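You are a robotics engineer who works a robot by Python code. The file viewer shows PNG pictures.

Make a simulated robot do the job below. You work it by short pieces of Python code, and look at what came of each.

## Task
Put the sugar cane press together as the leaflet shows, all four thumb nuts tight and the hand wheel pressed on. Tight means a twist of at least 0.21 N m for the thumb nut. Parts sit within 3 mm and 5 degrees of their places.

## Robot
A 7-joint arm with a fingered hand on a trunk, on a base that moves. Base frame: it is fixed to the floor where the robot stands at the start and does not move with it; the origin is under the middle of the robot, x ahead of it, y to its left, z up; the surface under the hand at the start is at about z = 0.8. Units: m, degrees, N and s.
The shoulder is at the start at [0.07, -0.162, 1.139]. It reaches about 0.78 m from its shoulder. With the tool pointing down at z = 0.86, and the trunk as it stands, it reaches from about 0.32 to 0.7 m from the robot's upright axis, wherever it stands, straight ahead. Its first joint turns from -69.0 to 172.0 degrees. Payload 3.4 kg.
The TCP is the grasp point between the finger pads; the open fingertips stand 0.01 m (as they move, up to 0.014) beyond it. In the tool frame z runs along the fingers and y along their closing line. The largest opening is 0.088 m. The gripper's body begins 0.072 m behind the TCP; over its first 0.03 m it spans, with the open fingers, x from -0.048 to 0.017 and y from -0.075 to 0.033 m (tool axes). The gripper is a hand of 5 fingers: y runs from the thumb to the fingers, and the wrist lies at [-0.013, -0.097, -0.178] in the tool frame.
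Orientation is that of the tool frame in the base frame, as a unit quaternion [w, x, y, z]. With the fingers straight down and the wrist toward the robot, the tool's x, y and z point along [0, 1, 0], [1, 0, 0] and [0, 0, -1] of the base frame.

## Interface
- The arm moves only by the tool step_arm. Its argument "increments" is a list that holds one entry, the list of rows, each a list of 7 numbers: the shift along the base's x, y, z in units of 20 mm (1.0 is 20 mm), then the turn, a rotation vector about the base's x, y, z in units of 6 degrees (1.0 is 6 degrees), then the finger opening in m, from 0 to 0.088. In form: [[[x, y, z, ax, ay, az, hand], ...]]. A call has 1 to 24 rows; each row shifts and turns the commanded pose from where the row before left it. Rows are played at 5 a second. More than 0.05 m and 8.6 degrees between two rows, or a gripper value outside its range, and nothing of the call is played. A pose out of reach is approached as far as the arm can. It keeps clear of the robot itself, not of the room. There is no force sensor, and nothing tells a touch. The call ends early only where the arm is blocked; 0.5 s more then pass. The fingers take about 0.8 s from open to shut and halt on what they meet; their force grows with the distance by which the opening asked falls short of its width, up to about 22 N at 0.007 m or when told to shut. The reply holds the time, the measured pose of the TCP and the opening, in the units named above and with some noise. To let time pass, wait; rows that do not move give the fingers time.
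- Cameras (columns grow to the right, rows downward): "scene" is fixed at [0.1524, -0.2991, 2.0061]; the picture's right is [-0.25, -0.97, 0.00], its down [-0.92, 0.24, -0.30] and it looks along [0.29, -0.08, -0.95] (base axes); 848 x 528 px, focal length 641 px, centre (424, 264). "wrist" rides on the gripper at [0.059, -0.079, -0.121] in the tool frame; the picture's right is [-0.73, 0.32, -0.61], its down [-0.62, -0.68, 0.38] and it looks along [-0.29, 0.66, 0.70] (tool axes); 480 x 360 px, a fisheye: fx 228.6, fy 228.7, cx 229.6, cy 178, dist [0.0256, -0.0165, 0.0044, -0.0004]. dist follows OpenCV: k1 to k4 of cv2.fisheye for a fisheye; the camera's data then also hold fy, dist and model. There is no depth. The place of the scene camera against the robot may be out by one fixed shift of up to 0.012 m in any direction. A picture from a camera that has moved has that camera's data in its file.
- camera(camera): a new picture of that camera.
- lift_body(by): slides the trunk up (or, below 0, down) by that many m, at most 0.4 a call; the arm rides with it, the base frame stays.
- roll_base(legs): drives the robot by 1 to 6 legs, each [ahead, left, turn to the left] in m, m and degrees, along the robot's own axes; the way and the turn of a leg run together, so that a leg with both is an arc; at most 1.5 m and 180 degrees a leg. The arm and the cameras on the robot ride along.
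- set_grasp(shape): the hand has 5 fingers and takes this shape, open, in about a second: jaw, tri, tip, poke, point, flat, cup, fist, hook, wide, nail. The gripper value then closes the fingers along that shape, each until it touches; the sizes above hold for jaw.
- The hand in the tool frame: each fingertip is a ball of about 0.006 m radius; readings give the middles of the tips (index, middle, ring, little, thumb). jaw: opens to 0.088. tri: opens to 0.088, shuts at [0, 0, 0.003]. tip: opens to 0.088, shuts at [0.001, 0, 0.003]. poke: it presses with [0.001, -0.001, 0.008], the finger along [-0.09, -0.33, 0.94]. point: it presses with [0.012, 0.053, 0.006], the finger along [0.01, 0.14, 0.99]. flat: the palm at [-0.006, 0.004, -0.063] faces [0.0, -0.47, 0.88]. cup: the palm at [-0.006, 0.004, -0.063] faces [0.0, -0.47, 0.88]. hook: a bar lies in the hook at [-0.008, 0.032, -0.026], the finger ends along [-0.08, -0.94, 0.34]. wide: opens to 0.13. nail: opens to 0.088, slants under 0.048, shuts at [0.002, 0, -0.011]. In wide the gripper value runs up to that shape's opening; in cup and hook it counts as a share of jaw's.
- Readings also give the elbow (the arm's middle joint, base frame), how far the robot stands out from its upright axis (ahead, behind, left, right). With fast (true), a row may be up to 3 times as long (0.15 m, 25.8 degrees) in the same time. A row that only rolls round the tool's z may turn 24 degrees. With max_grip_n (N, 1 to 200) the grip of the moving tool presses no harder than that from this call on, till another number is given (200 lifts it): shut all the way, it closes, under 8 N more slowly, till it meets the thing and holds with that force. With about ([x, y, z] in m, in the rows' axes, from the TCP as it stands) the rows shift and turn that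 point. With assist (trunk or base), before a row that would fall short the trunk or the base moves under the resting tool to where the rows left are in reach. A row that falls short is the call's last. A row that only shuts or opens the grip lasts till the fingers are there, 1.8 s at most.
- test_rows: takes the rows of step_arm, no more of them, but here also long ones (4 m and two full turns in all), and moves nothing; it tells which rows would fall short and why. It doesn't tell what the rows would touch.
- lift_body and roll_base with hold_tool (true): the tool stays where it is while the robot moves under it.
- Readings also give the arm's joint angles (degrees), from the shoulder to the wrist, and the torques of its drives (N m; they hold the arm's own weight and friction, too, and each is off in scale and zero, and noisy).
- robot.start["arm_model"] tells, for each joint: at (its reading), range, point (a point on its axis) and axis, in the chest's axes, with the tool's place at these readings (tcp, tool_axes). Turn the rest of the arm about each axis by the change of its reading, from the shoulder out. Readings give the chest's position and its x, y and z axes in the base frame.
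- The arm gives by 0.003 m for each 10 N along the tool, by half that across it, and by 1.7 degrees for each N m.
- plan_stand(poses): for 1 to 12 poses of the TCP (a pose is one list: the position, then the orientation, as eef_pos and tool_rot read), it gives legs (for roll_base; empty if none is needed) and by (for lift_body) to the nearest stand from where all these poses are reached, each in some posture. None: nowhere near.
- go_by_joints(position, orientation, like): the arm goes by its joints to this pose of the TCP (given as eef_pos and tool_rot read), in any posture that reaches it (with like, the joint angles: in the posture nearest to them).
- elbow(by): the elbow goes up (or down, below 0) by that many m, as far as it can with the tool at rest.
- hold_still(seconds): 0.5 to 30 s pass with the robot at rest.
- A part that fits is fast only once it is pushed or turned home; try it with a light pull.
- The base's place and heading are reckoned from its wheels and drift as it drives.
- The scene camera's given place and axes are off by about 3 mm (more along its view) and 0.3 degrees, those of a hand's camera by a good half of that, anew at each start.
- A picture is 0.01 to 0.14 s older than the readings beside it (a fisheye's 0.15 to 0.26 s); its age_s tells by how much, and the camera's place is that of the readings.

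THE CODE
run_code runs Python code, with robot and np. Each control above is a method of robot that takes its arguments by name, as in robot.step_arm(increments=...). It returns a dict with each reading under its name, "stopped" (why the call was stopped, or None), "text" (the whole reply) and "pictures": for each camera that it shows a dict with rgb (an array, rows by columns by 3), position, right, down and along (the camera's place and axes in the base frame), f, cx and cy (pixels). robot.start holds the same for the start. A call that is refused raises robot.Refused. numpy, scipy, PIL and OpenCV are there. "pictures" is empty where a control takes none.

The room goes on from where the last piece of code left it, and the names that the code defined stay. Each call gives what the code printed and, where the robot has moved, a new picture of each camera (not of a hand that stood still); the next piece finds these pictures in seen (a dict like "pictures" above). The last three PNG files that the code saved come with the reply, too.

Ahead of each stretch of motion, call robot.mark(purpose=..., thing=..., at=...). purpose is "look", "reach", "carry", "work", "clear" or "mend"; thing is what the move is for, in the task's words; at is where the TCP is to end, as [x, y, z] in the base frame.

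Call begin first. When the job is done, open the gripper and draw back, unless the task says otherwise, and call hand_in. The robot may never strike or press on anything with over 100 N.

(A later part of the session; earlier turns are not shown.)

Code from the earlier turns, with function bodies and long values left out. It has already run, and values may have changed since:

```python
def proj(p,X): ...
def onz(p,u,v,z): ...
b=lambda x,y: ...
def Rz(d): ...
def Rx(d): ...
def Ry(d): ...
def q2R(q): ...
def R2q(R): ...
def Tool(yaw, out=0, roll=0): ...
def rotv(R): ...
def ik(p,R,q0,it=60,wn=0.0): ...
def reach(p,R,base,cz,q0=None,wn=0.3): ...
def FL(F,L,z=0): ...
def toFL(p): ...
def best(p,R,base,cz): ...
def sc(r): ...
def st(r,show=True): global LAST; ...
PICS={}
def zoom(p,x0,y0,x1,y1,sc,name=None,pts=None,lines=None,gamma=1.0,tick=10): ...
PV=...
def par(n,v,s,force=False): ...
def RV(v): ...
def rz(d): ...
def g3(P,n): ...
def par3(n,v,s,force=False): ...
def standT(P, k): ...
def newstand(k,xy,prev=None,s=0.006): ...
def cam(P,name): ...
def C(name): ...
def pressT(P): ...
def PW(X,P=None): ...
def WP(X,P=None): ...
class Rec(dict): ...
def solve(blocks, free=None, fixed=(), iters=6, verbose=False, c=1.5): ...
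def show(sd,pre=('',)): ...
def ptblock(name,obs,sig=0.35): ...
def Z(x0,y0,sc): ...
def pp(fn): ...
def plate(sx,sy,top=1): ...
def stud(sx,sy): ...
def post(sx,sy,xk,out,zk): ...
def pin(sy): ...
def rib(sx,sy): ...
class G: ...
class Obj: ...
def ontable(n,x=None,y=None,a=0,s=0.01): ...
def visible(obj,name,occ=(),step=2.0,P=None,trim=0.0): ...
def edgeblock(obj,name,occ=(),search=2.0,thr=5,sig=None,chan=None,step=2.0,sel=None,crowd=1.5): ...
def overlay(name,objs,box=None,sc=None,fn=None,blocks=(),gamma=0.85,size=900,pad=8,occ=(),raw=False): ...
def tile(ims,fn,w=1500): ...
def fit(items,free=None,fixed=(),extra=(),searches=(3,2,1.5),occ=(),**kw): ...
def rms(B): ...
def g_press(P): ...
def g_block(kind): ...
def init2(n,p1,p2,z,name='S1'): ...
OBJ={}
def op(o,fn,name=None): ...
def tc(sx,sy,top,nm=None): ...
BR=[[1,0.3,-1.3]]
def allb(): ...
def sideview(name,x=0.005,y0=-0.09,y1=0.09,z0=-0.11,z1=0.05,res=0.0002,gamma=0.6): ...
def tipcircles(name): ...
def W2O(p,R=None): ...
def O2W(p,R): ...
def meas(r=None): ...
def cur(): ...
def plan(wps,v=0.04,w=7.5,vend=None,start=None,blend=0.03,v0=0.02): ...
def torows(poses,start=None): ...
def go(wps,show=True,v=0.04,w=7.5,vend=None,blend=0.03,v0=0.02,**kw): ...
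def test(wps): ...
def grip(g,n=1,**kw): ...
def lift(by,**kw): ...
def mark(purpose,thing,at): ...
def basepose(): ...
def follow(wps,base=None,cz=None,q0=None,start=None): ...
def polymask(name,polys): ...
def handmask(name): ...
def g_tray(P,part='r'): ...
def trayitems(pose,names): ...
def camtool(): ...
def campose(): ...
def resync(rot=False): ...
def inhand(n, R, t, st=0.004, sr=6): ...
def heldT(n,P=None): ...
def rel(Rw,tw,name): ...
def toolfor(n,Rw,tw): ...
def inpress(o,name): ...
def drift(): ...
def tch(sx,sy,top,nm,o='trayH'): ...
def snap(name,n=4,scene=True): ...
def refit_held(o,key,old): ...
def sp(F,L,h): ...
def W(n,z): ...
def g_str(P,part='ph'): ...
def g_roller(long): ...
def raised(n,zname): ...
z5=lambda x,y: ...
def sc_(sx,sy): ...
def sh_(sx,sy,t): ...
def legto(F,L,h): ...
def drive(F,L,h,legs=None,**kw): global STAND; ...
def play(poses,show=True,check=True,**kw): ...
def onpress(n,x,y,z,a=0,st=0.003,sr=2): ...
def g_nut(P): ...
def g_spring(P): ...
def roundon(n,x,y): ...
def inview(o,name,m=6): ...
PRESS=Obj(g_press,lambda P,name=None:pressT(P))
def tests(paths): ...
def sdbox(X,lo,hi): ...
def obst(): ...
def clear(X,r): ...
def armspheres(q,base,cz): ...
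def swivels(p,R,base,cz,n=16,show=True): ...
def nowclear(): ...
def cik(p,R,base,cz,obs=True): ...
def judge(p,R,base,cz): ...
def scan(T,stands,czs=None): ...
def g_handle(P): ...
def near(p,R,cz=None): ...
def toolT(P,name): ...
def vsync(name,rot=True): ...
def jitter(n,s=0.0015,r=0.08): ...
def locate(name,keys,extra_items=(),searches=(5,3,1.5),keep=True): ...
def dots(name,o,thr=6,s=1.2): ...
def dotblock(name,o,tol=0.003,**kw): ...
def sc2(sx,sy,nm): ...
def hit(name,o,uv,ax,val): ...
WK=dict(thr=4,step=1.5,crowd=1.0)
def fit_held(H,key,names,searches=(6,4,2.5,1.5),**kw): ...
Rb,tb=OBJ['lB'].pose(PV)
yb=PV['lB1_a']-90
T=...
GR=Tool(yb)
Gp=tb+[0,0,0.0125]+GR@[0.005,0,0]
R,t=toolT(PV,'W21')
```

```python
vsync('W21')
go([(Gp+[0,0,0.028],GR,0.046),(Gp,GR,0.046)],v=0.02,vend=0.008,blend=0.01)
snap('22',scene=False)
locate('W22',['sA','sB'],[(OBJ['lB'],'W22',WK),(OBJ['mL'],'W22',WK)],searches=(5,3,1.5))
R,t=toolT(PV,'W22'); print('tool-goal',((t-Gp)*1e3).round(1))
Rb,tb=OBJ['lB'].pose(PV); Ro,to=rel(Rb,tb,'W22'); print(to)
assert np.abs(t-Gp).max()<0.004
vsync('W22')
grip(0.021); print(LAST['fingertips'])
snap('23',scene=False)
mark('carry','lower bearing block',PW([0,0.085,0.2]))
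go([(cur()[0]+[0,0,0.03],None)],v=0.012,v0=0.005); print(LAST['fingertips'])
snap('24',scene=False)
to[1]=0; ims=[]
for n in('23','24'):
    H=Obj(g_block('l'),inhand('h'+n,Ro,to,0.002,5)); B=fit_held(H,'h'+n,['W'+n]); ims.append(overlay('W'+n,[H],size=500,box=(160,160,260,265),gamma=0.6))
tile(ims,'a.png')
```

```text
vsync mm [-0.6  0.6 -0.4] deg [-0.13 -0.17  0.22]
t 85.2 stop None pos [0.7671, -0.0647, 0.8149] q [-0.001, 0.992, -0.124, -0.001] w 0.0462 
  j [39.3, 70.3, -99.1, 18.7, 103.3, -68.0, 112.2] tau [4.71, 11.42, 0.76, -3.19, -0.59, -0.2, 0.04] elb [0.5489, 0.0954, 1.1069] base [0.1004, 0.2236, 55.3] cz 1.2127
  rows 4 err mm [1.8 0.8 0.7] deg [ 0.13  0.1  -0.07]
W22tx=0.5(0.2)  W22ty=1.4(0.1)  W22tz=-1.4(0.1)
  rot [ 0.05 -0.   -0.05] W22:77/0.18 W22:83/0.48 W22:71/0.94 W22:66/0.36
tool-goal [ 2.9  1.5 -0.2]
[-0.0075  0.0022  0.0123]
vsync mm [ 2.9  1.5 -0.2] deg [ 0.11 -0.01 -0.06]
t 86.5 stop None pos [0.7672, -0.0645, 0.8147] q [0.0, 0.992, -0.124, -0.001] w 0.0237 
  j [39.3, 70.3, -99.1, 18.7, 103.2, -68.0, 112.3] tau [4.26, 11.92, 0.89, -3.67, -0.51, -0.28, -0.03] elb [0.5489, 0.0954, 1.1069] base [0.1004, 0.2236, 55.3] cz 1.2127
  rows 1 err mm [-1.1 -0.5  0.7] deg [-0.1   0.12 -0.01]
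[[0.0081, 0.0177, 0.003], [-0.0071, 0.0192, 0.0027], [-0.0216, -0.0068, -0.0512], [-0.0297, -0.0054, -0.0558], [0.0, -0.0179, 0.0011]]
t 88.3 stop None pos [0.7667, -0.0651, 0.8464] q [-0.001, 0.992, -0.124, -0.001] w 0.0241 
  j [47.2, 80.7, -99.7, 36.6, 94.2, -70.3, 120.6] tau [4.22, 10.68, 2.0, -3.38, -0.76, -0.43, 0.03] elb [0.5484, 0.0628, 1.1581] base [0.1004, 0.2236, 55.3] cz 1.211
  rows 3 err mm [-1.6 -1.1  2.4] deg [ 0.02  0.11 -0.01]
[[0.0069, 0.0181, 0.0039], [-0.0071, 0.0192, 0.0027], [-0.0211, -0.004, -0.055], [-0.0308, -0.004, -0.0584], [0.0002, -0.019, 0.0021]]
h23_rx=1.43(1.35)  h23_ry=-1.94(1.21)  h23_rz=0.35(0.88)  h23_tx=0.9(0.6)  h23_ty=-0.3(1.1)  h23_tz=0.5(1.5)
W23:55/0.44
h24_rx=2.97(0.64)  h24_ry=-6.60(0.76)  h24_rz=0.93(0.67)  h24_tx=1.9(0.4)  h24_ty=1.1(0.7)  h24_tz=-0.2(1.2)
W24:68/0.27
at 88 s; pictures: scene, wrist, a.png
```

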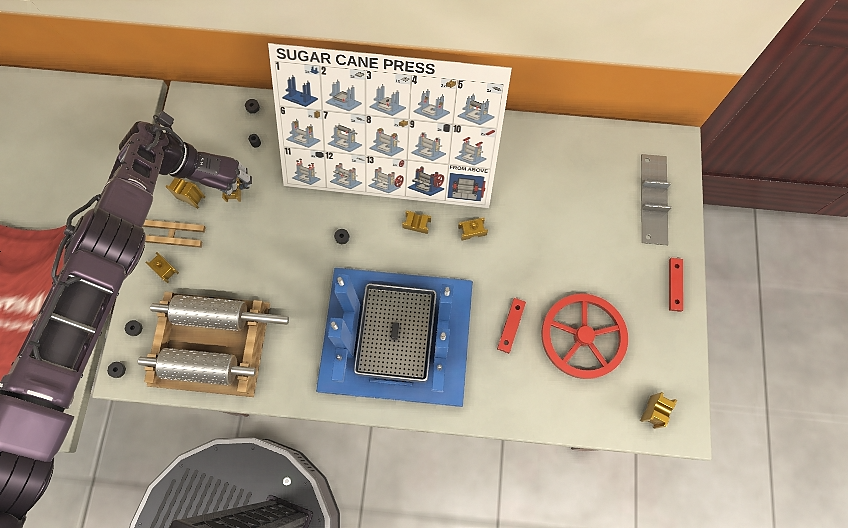

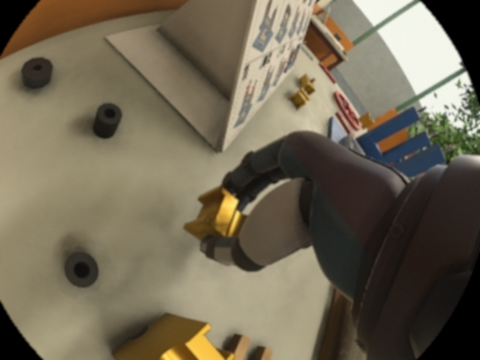

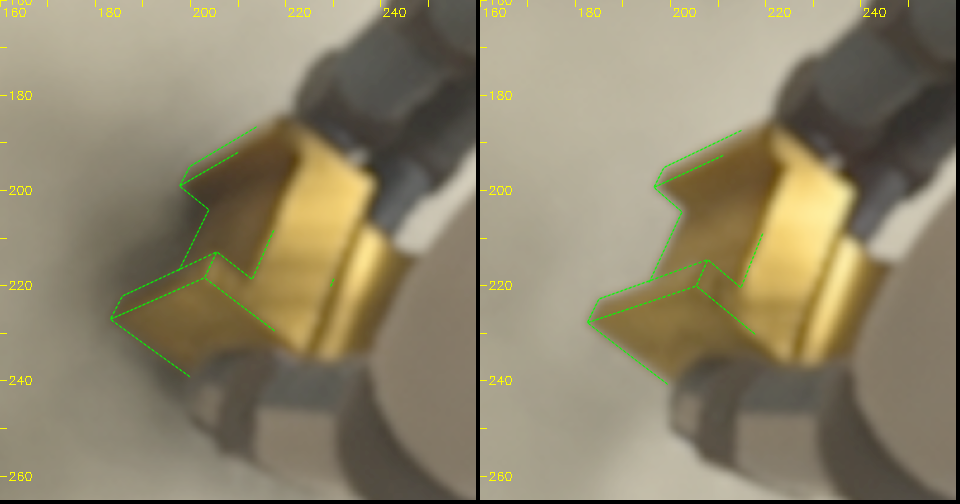

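```python
from scipy.ndimage import binary_dilation, binary_opening
def brassmask(name,grow=2):
    handmask(name); im=PICS[name]['rgb'].astype(float); br=((im[...,0]-im[...,2])/(im.sum(2)+20)>0.14)
    PICS[name]['mask']=binary_dilation(binary_opening(PICS[name]['mask']&~br),iterations=grow)
brassmask('W24'); H=Obj(g_block('l'),inhand('h24',Ro,to,0.002,5)); B=fit_held(H,'h24',['W24'])
def slot(sy,z,flip=False): 
    Rp,tp=pressT(PV); return Rp@rz(180*flip),PW([0,sy*PV['m_yc'],z])
p1,R1=toolfor('h24',*slot(1,0.245)); print(WP(p1),R1)
for cz in(1.25,1.3,1.35): print(judge(p1,R1,basepose(),cz),judge(p1-[0,0,0.06],R1,basepose(),cz))
lift(0.12)
p,R=cur(); mid=p+(p1-p)*0.6; mid[2]=p1[2]+0.005
go([(mid,R1),(p1,R1)],v=0.03,vend=0.008); print(nowclear())
snap('25'); brassmask('W25'); print(LAST['fingertips'])
refit_held(H,'h25','h24'); OCC=[H,OBJ['trayP']]
B=fit_held(H,'h25',['W25'])
B2=locate('W25',['press']); print(inpress(H,'W25'))
tile([overlay('W25',[H,PRESS],box=(120,150,290,330),size=800,blocks=B,gamma=0.7),overlay('S25',[H,PRESS],box=(305,260,375,345),size=700)],'a.png')
```

```text
h24_rx=2.94(0.61)  h24_ry=-6.74(0.74)  h24_rz=0.75(0.63)  h24_tx=1.7(0.3)  h24_ty=0.7(0.6)  h24_tz=-1.1(0.8)
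W24:120/0.40
[0.0073 0.0848 0.2576] [[ 0.9257 -0.3561 -0.1274]
 [-0.3596 -0.9331 -0.0047]
 [-0.1172  0.0502 -0.9918]]
(26, 109, 109) (29, 57, 57)
(32, 109, 109) (28, 57, 57)
(30, 109, 109) (13, 57, 57)
t 90.2 stop None pos [0.7681, -0.0652, 0.965] q [-0.001, 0.992, -0.124, -0.001] w 0.0244 
  j [46.6, 80.4, -99.5, 36.5, 94.4, -70.0, 120.7] tau [3.97, 11.56, 1.91, -3.2, -0.74, -0.42, 0.08] elb [0.5502, 0.0609, 1.2755] base [0.1004, 0.2236, 55.3] cz 1.3343
  cmd-meas mm [-0.2 -1.2  1. ]
t 94.3 stop None pos [0.4334, -0.2295, 1.0618] q [0.015, 0.981, -0.181, -0.064] w 0.0244 
  j [41.4, 135.6, -126.3, 106.1, 78.9, -46.5, 139.5] tau [-7.13, 8.47, 1.46, -2.29, -0.43, -0.71, 0.03] elb [0.3793, -0.0674, 1.4716] base [0.1004, 0.2236, 55.3] cz 1.3289
  rows 15 err mm [-1.2  1.3  2.5] deg [-0.07  0.21 -0.13]
117
[[0.0084, 0.0176, 0.0033], [-0.0072, 0.0176, 0.0026], [-0.0211, -0.004, -0.055], [-0.0308, -0.004, -0.0584], [0.0002, -0.019, 0.0021]]
h25_rx=-0.12(0.55)  h25_ry=-2.52(0.65)  h25_rz=0.06(0.62)  h25_tx=1.6(0.4)  h25_ty=1.1(0.7)  h25_tz=0.8(0.8)
W25:120/0.44
W25tx=-1.3(0.3)  W25ty=0.4(0.3)  W25tz=0.4(0.4)
  rot [ 0.05  0.   -0.1 ] W25:570/0.43
(array([ -1.6,  87.6, 246.8]), array([-0.2, -2.5, -0.1]))
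at 94 s; pictures: scene, wrist, a.png
```

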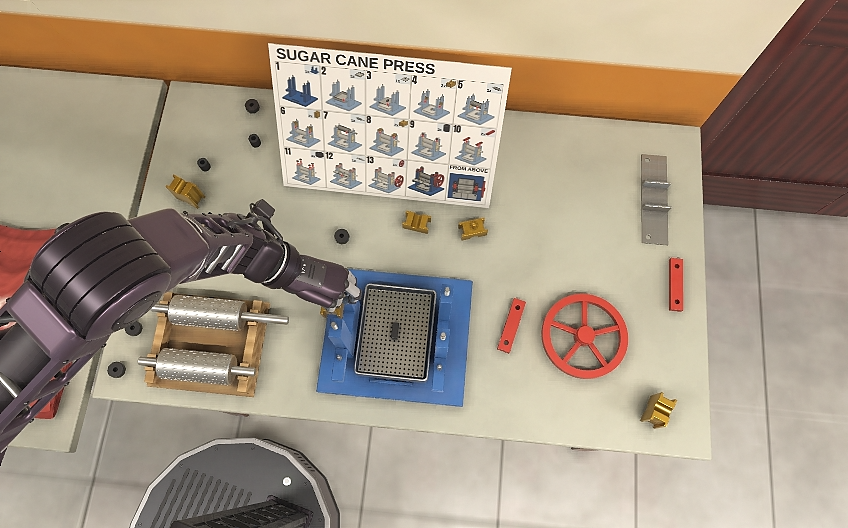

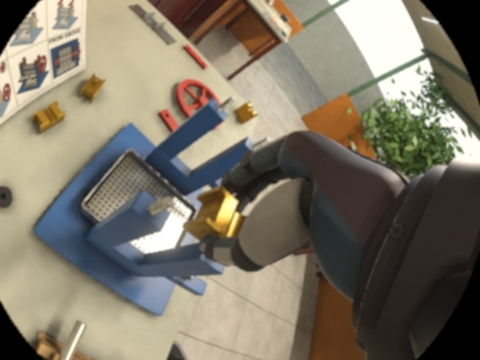

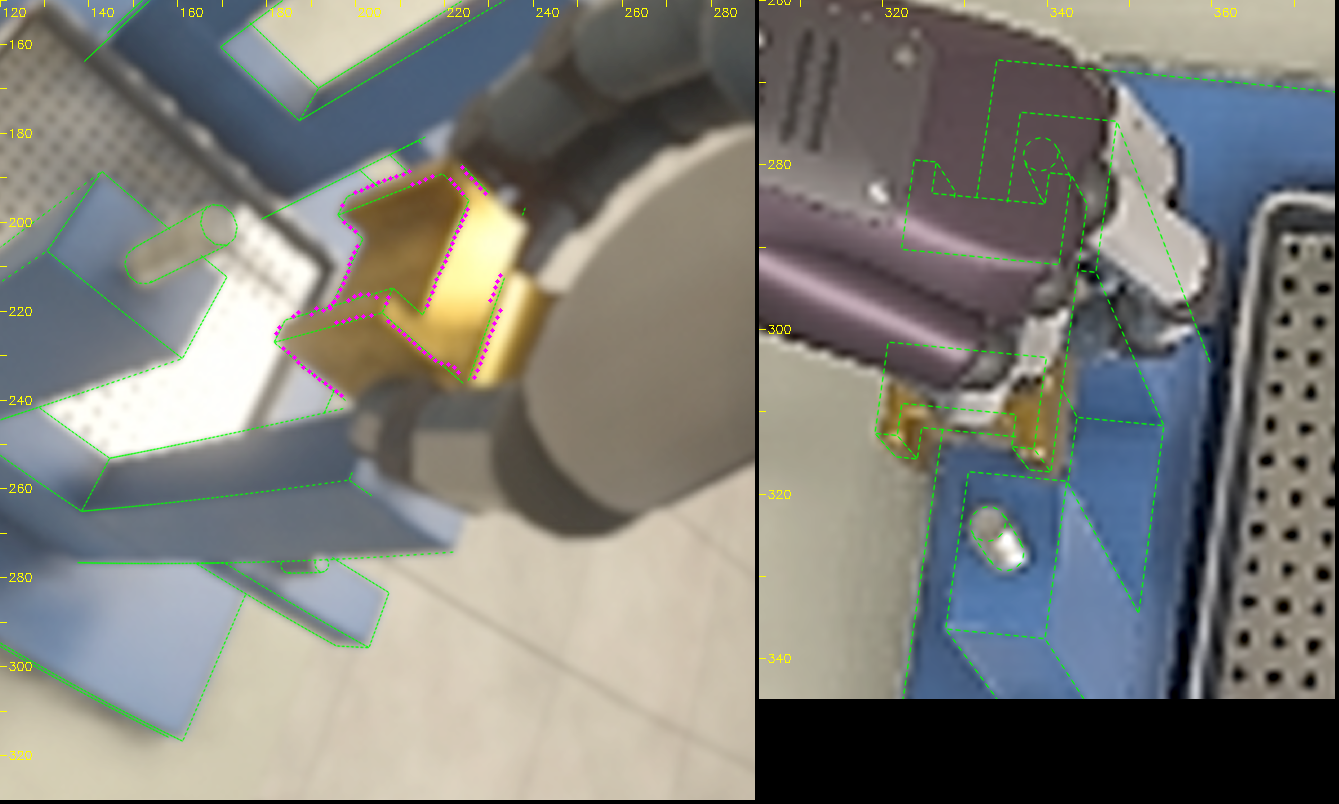

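```python
def scenemask(name,grow=1):
    im=PICS[name]['rgb'].astype(float); r,g,b_=im[...,0],im[...,1],im[...,2]; s=im.sum(2)+20
    brass=(r-b_)/s>0.13; blue=(b_-r)/s>0.06; tab=(g-b_>12)&(g>135)&(r-g<22)
    PICS[name]['mask']=binary_dilation(binary_opening(~(brass|blue|tab),np.ones((2,2))),iterations=grow)
scenemask('S25')
def held_and_press(H,key,n,scene=True,searches=(4,2.5,1.5)):
    its=[(H,'W'+n,WK),(PRESS,'W'+n,dict(thr=3))]+[(H,'S'+n,dict(chan=BR,thr=8,step=0.7,sil=True))]*scene
    sd,B=fit(its,free=[key,'W'+n+'t','W'+n+'r'],occ=[PRESS,H]+OCC[1:],searches=searches); show(sd,(key,'W'+n+'t')); rms(B); print('IN PRESS',*inpress(H,'W'+n)); return B
B=held_and_press(H,'h25','25')
vsync('W25')
p1,R1=toolfor('h25',*slot(1,0.2145))
go([(p1,R1)],v=0.012,vend=0.005)
snap('26'); brassmask('W26'); scenemask('S26')
refit_held(H,'h26','h25'); locate('W26',['press']); B=held_and_press(H,'h26','26')
tile([overlay('W26',[H,PRESS],box=(150,160,260,280),size=800,blocks=B[:1],gamma=0.7),overlay('S26',[H,PRESS],box=(315,295,355,340),size=600,blocks=B)],'a.png')
```

```text
W25tx=-1.5(0.3)  W25ty=0.4(0.3)  W25tz=0.3(0.4)  h25_rx=-0.50(0.52)  h25_ry=-3.11(0.61)  h25_rz=0.21(0.46)  h25_tx=0.9(0.3)  h25_ty=-0.2(0.3)  h25_tz=-1.0(0.4)
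W25:117/0.53 W25:570/0.41 S25:20/0.51
IN PRESS [ -2.3  86.2 244.9] [-0.5 -3.1  0.1]
vsync mm [-2.6  2.5  0.9] deg [-0.01  0.06 -0.15]
t 95.3 stop None pos [0.4357, -0.2332, 1.0319] q [0.006, 0.979, -0.182, -0.089] w 0.0244 
  j [45.5, 130.1, -130.7, 100.4, 82.0, -46.0, 136.5] tau [-6.39, 8.61, 1.18, -2.72, -0.28, -0.75, -0.07] elb [0.3968, -0.0729, 1.4425] base [0.1004, 0.2236, 55.3] cz 1.3289
  rows 3 err mm [ 1.3 -2.5  2.5] deg [-0.09  0.1  -0.18]
W26tx=-0.0(0.3)  W26ty=-0.3(0.2)  W26tz=1.2(0.3)
  rot [-0.08  0.12 -0.18] W26:572/0.57
W26tx=-0.1(0.3)  W26ty=-0.3(0.2)  W26tz=1.1(0.3)  h26_rx=0.30(0.62)  h26_ry=-1.92(0.84)  h26_rz=0.53(0.52)  h26_tx=0.8(0.4)  h26_ty=0.3(0.4)  h26_tz=-0.2(0.5)
W26:99/0.37 W26:568/0.56 S26:14/0.36
IN PRESS [  2.4  84.5 216.6] [ 0.2 -2.1  0.4]
at 95 s; pictures: scene, wrist, a.png
```

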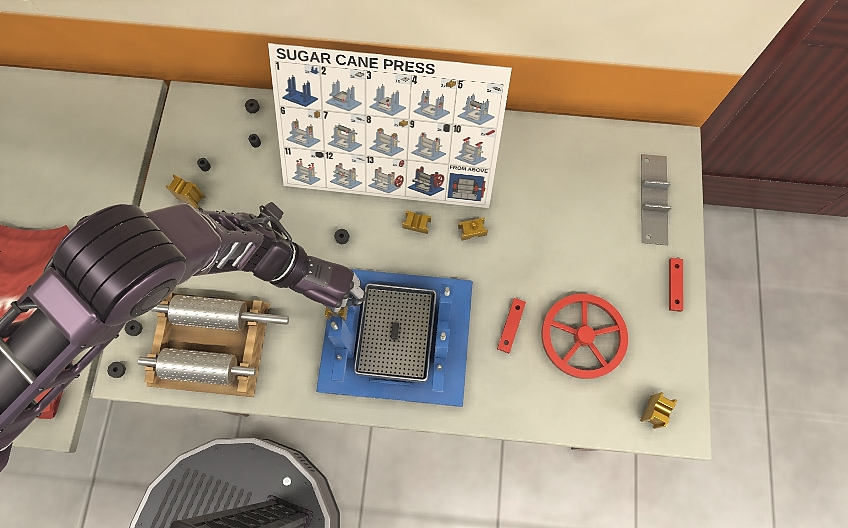

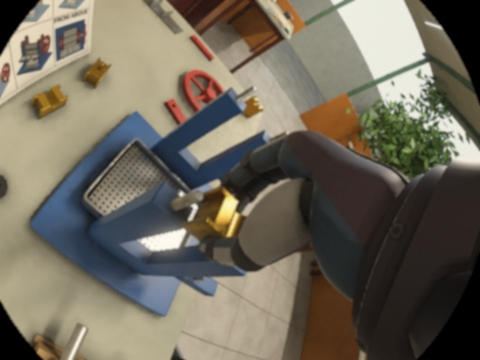

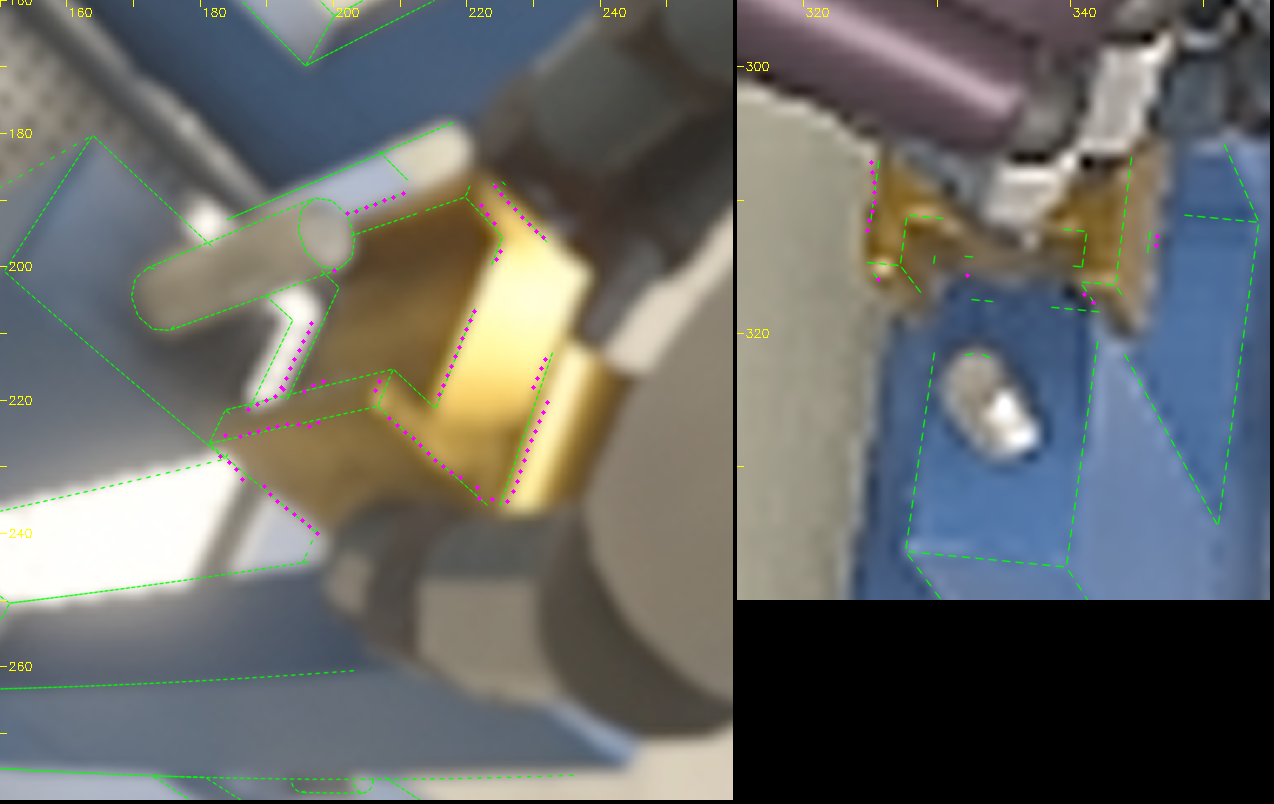

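```python
def look(n,prev,scene=True,fn=True):
    snap(n); brassmask('W'+n); scenemask('S'+n); refit_held(H,'h'+n,'h'+prev); locate('W'+n,['press']); B=held_and_press(H,'h'+n,n,scene)
    if fn:
        u=proj(C('S'+n),H.pose(PV,'W'+n)[1])
        tile([overlay('W'+n,[H,PRESS],box=(160,165,250,260),size=520,gamma=0.7,raw=True),overlay('S'+n,[H,PRESS],box=(u[0]-22,u[1]-26,u[0]+22,u[1]+26),size=520)],'a.png',1600)
    return B
def slotp(sy,z,pitch=0,dx=0,dy=0,flip=False):
    Rp,tp=pressT(PV); return Rp@Ry(pitch)@rz(180*flip),PW([dx,sy*PV['m_yc']+dy,z])
vsync('W26')
go([toolfor('h26',*slotp(1,0.2115,1.0))],v=0.004,vend=0.003)
look('27','26');
```

```text
vsync mm [ 1.2 -1.2  2.3] deg [-0.12 -0.14 -0.14]
t 96.0 stop None pos [0.4342, -0.2319, 1.0244] q [0.002, 0.977, -0.18, -0.117] w 0.0244 
  j [46.3, 128.0, -131.4, 98.0, 85.6, -47.7, 132.4] tau [-6.89, 8.82, 1.18, -2.44, -0.37, -0.75, 0.0] elb [0.404, -0.0707, 1.4347] base [0.1004, 0.2236, 55.3] cz 1.3289
  rows 2 err mm [ 0.1 -0.9 -1.8] deg [0.25 0.33 0.47]
W27tx=-0.3(0.3)  W27ty=1.6(0.2)  W27tz=-0.9(0.3)
  rot [-0.03 -0.03 -0.14] W27:699/0.56
W27tx=-0.4(0.3)  W27ty=1.6(0.2)  W27tz=-1.0(0.3)  h27_rx=-0.86(0.62)  h27_ry=0.15(0.69)  h27_rz=-0.13(0.53)  h27_tx=-0.9(0.4)  h27_ty=-1.0(0.3)  h27_tz=-0.8(0.5)
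W27:112/0.39 W27:701/0.55 S27:14/0.39
IN PRESS [ -0.4  85.3 207.7] [-0.9  1.3  0.2]
at 96 s; pictures: scene, wrist, a.png
```

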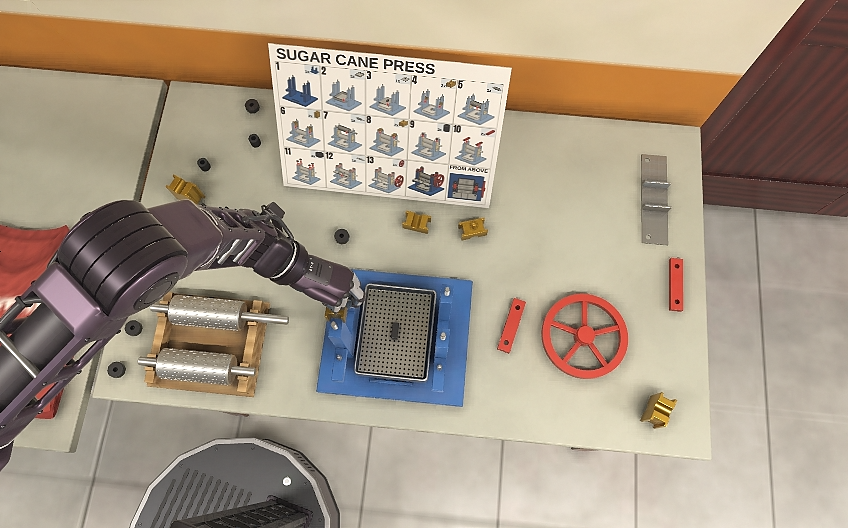

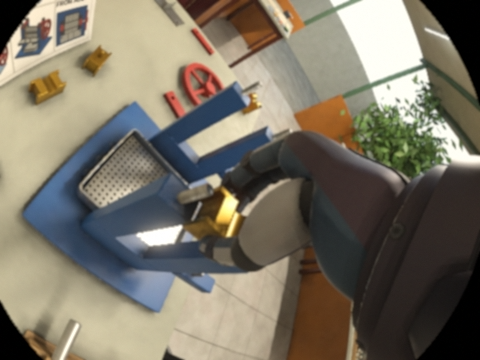

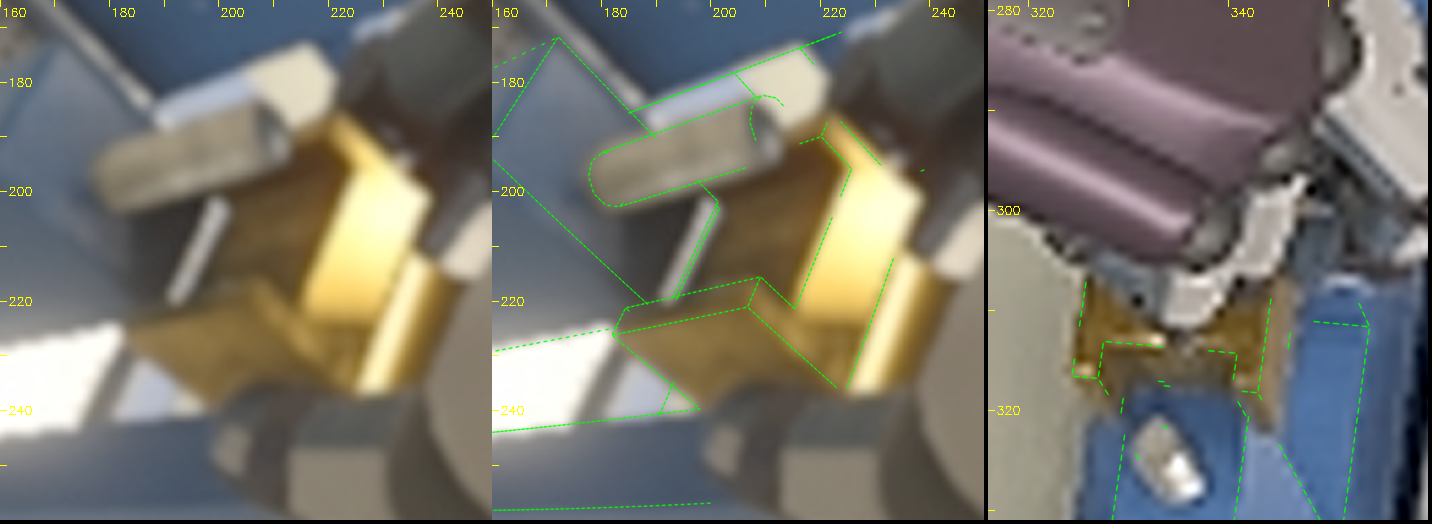

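```python
mark('carry','lower bearing block',PW([0.008,0.085,0.19]))
go([(cur()[0]+[0,0,-0.011],None)],v=0.004,vend=0.003)
look('28','27');
```

```text
t 97.0 stop None pos [0.4361, -0.2322, 1.0149] q [0.003, 0.977, -0.18, -0.116] w 0.0247 
  j [47.6, 126.5, -133.1, 96.9, 85.3, -47.0, 133.3] tau [-5.22, 7.41, -0.33, -0.95, 0.1, -0.7, -0.12] elb [0.4092, -0.0718, 1.427] base [0.1004, 0.2236, 55.3] cz 1.3283
  rows 3 err mm [ 2.  -1.2 -0.3] deg [0.12 0.24 0.48]
W28tx=-0.9(0.3)  W28ty=1.7(0.2)  W28tz=0.7(0.3)
  rot [ 0.06  0.02 -0.05] W28:700/0.43
W28tx=-0.9(0.3)  W28ty=1.7(0.2)  W28tz=0.7(0.3)  h28_rx=0.25(0.94)  h28_ry=1.72(1.17)  h28_rz=-0.85(0.49)  h28_tx=0.8(0.4)  h28_ty=1.2(0.4)  h28_tz=1.1(0.5)
W28:67/0.49 W28:696/0.43 S28:25/0.26
IN PRESS [  0.8  86.2 200.1] [-0.5  3.  -0.6]
at 97 s; pictures: scene, wrist, a.png
```

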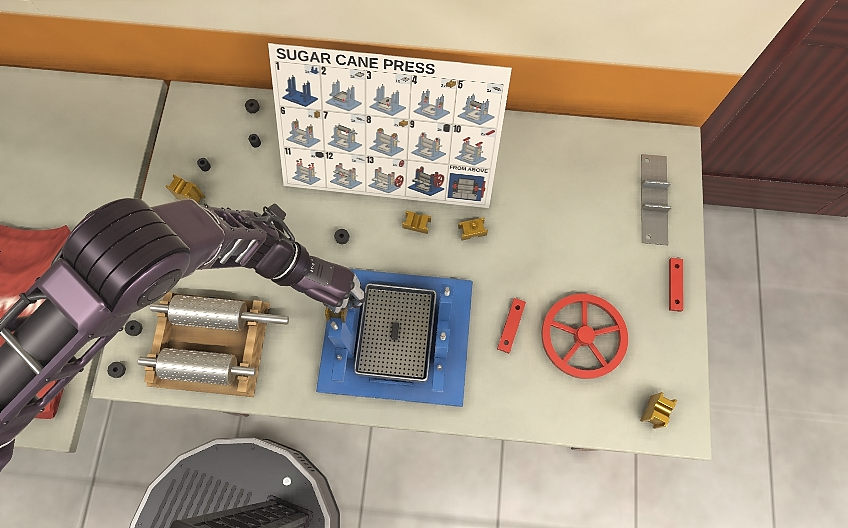

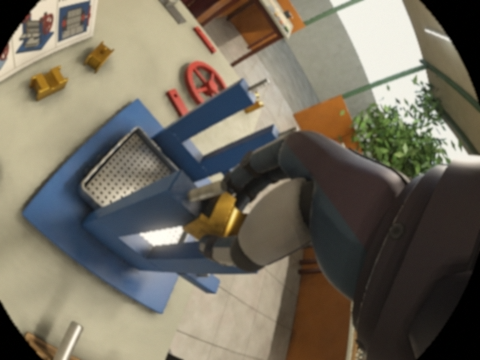

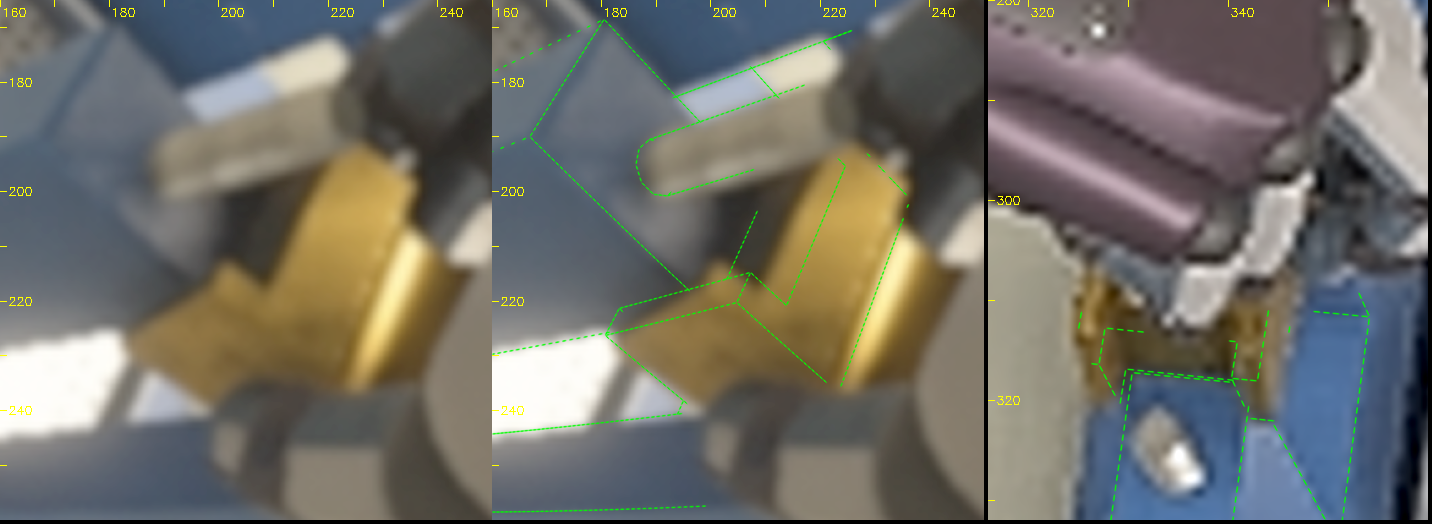

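```python
R,t=heldT('h27'); piv=np.array([0,0,0.003]); best_=None
for dp in(8,12,16,20,24):
    Rd=R@Ry(dp)@R.T; H.pose=inhand('h28',Rd@R,piv+Rd@(t-piv),0.002,4)
    sd,B=fit([(H,'W28',WK),(H,'S28',dict(chan=BR,thr=8,step=0.7,sil=True))],free=['h28'],occ=[PRESS],searches=(3,2,1.5)); print(dp,*inpress(H,'W28'),end=' '); rms(B)
    sco=np.sum(np.exp(-(B[0](PV)/0.7)**2))
    if best_ is None or sco>best_[0]: best_=(sco,heldT('h28'))
H.pose=inhand('h28',*best_[1],0.002,3); B=held_and_press(H,'h28','28',searches=(1.5,))
tile([overlay('W28',[H,PRESS],box=(165,175,250,250),size=700,gamma=0.7),zoom(S28,318,300,352,332,20),overlay('S28',[H,PRESS],box=(318,300,352,332),size=680),zoom(S27,318,300,352,332,20)],'a.png',1500)
```

```text
8 [ -1.   85.6 202. ] [-1.  12.4 -0.2] W28:72/0.57 S28:25/0.09
12 [ -1.2  85.4 202.2] [-1.6 13.6 -0.8] W28:70/0.42 S28:26/0.08
16 [ -1.4  85.4 202.3] [-1.6 14.  -0.9] W28:68/0.43 S28:27/0.11
20 [ -2.8  85.5 204.3] [-0.4 18.9 -0.2] W28:68/0.50 S28:28/0.23
24 [ -3.5  85.  204.3] [ 0.5 23.8 -1.4] W28:47/0.68 S28:30/0.20
W28tx=-1.0(0.3)  W28ty=1.6(0.2)  W28tz=0.6(0.3)  h28_rx=-0.05(0.73)  h28_ry=0.18(0.92)  h28_rz=-0.15(0.42)  h28_tx=-0.0(0.4)  h28_ty=-0.0(0.3)  h28_tz=0.1(0.5)
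W28:70/0.44 W28:698/0.43 S28:27/0.09
IN PRESS [ -1.2  85.4 202.2] [-1.7 13.8 -0.9]
at 97 s; pictures: a.png
```

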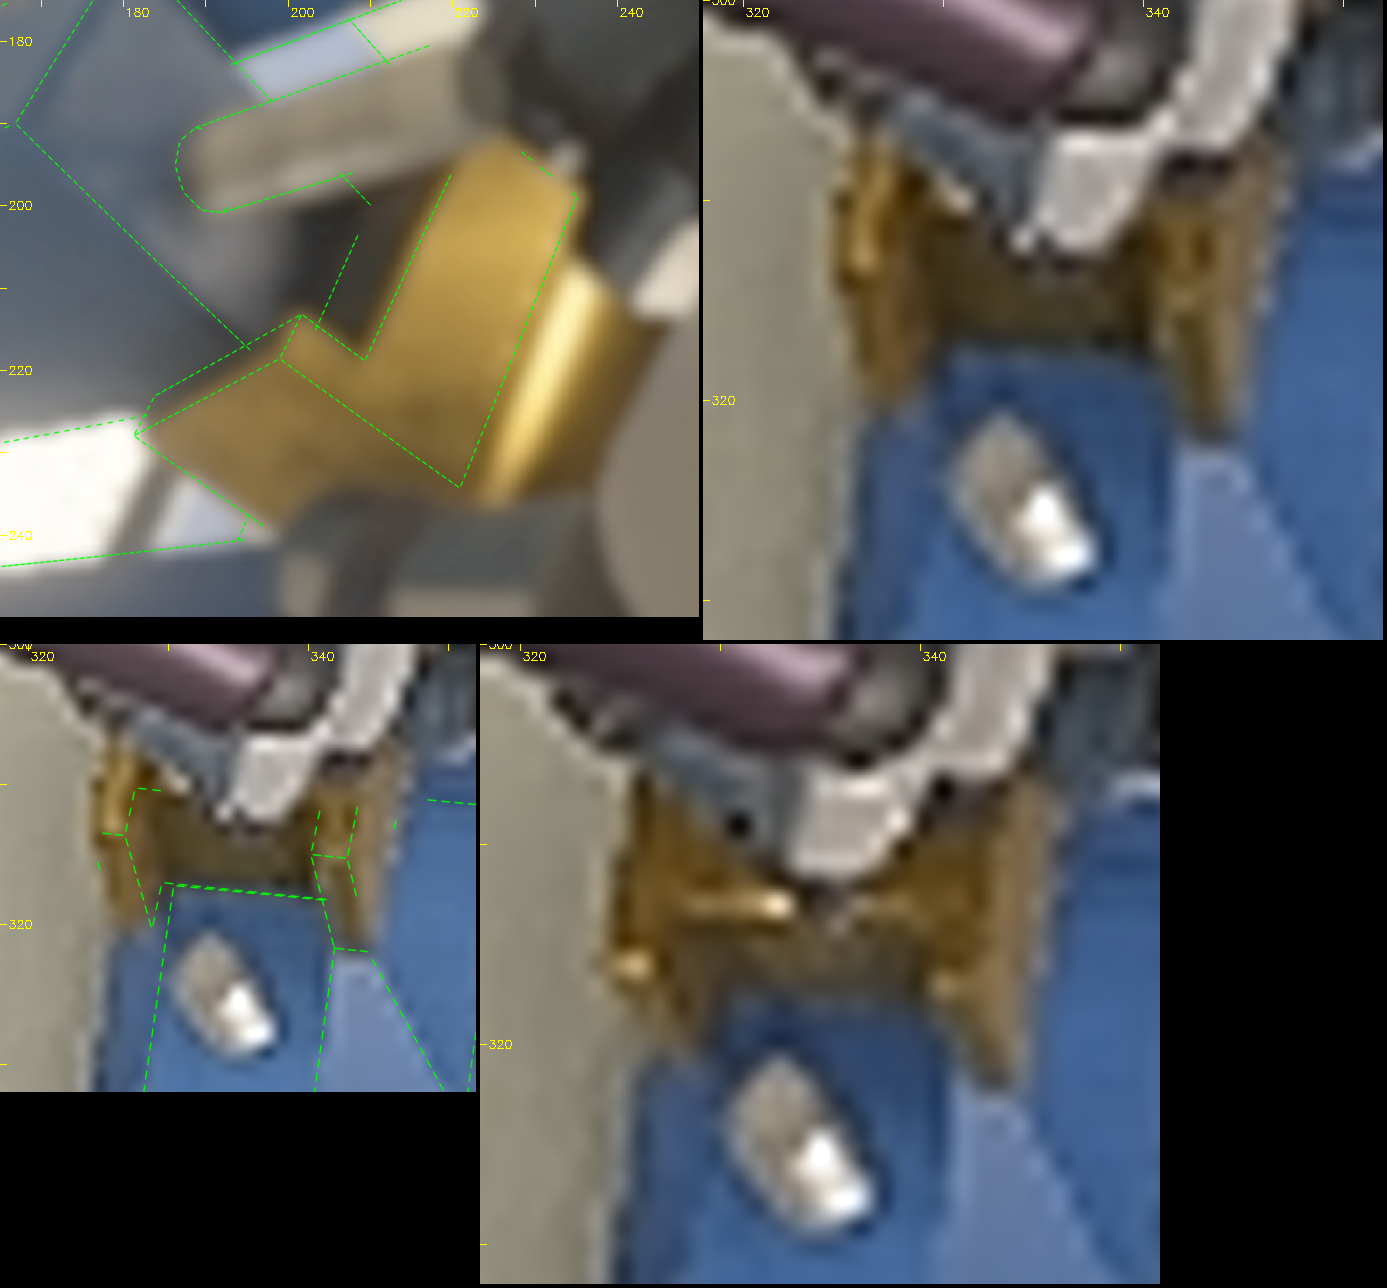

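```python
mark('mend','lower bearing block',PW([0.008,0.085,0.205]))
A=toolfor('h28',*slotp(1,0.2085,5,dx=0.0018)); B_=toolfor('h28',*slotp(1,0.200,2,dx=0.0015))
go([A,B_],v=0.003,w=3,vend=0.003,blend=0)
look('29','28');
```

```text
t 98.7 stop None pos [0.4359, -0.2305, 1.0135] q [0.005, 0.985, -0.174, -0.014] w 0.0238 
  j [49.2, 131.5, -135.4, 104.3, 66.7, -40.7, 153.0] tau [-6.58, 7.94, 1.87, -2.15, -0.35, -0.41, 0.05] elb [0.3844, -0.0775, 1.4362] base [0.1003, 0.2236, 55.3] cz 1.3291
  rows 6 err mm [ 0.4  0.6 -0.5] deg [0.15 0.23 0.05]
W29tx=-0.1(0.2)  W29ty=0.9(0.3)  W29tz=0.8(0.3)
  rot [ 0.03 -0.01 -0.04] W29:541/0.36
W29tx=-0.1(0.2)  W29ty=0.9(0.3)  W29tz=0.8(0.3)  h29_rx=1.40(0.65)  h29_ry=-3.49(1.10)  h29_rz=1.22(0.60)  h29_tx=-0.4(0.5)  h29_ty=-0.2(0.6)  h29_tz=-1.2(0.8)
W29:102/0.56 W29:539/0.35 S29:2/0.49
IN PRESS [  0.3  85.7 197.2] [ 1.4 -1.2  1.3]
at 99 s; pictures: scene, wrist, a.png
```

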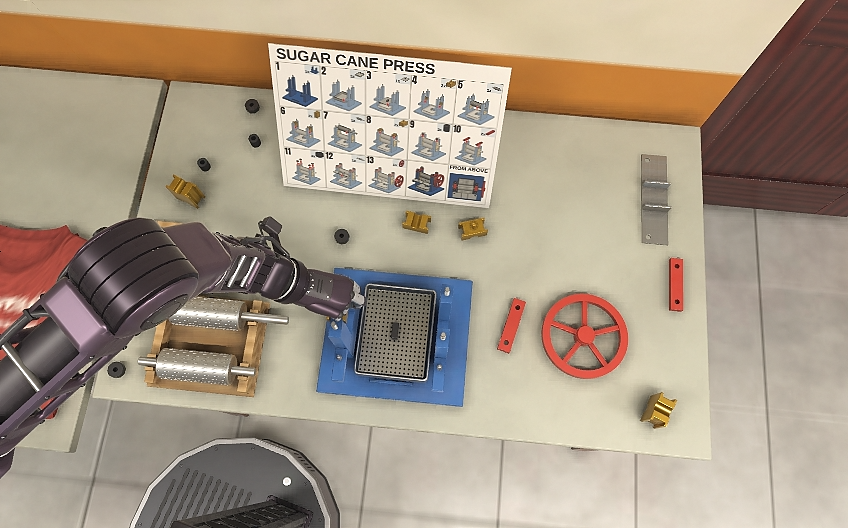

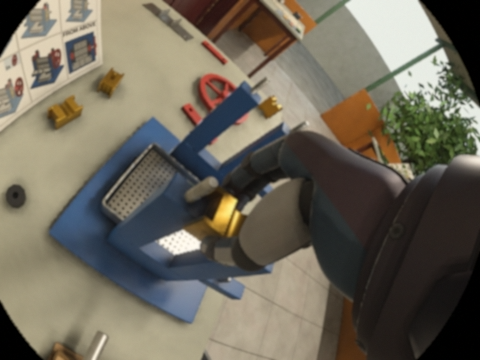

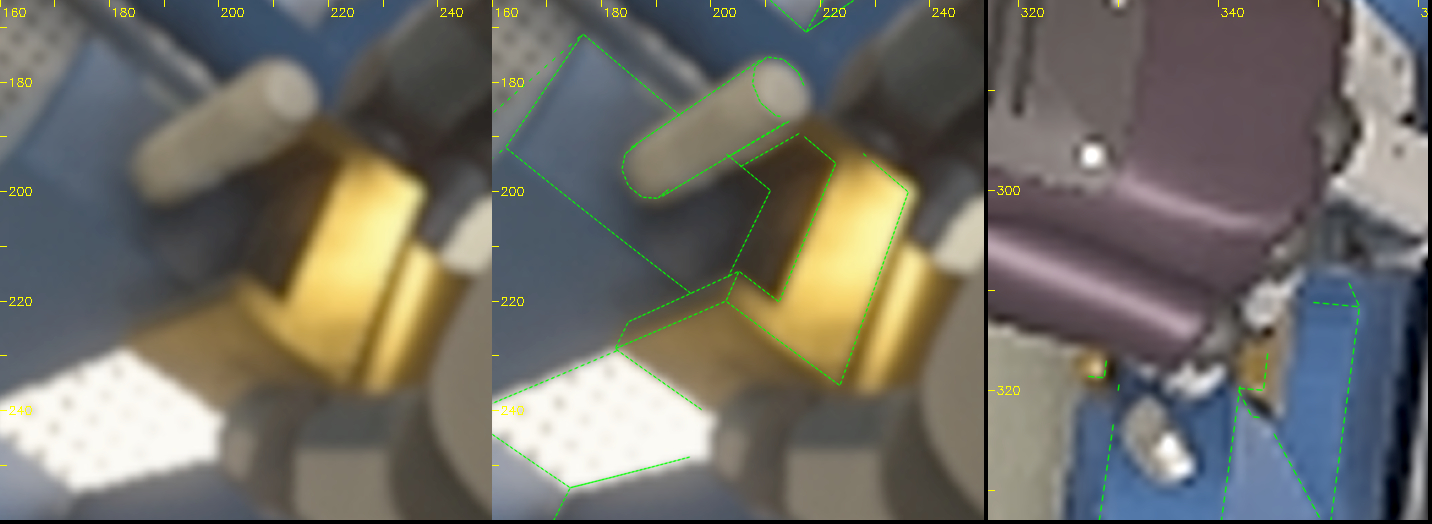

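```python
mark('carry','lower bearing block',PW([0.008,0.085,0.197]))
go([(cur()[0]+[0,0,-0.012],None)],v=0.005,vend=0.003)
t0=np.array(LAST['joint torques'])
snap('30'); brassmask('W30'); refit_held(H,'h30','h29'); locate('W30',['press']); B=held_and_press(H,'h30','30',False)
assert inpress(H,'W30')[0][2]<192
grip(0.038)
snap('31')
o=OBJ['lL']=Obj(g_block('l'),onpress('lL',0,0.085,0.078)); OCC=[o,OBJ['trayP']]
locate('W31',['press'])
overlay('W31',[o,PRESS],box=(90,170,230,300),size=700,raw=True,fn='a.png',gamma=0.7);
```

```text
t 99.6 stop None pos [0.4363, -0.2316, 1.0032] q [0.005, 0.985, -0.174, -0.015] w 0.0242 
  j [51.3, 130.1, -137.6, 103.1, 65.5, -40.5, 154.4] tau [-6.68, 7.19, 1.08, -2.43, -0.37, -0.74, 0.07] elb [0.3866, -0.083, 1.4269] base [0.1004, 0.2236, 55.3] cz 1.3291
  rows 3 err mm [ 0.8 -0.5  1.2] deg [0.17 0.34 0.05]
W30tx=-0.7(0.2)  W30ty=1.0(0.2)  W30tz=-0.1(0.3)
  rot [-0.01  0.05 -0.01] W30:574/0.35
W30tx=-0.7(0.2)  W30ty=1.1(0.2)  W30tz=-0.1(0.3)  h30_rx=0.62(0.65)  h30_ry=-2.02(1.09)  h30_rz=-0.66(0.76)  h30_tx=0.6(0.7)  h30_ty=0.6(0.7)  h30_tz=-0.2(0.8)
W30:96/0.53 W30:572/0.35
IN PRESS [  0.8  86.3 187. ] [ 2.2 -3.3  0.6]
t 100.9 stop None pos [0.4358, -0.2319, 1.0031] q [0.005, 0.985, -0.174, -0.015] w 0.0377 
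  j [51.3, 130.1, -137.5, 103.2, 65.5, -40.5, 154.4] tau [-6.42, 7.12, 0.9, -2.04, -0.22, -0.46, 0.05] elb [0.3866, -0.083, 1.4269] base [0.1004, 0.2236, 55.3] cz 1.3291
  rows 1 err mm [ 0.3 -0.8  1.1] deg [0.17 0.34 0.05]
W31tx=-1.0(0.2)  W31ty=1.2(0.2)  W31tz=-0.9(0.3)
  rot [ 0.05  0.04 -0.07] W31:554/0.36
at 101 s; pictures: scene, wrist, a.png
```

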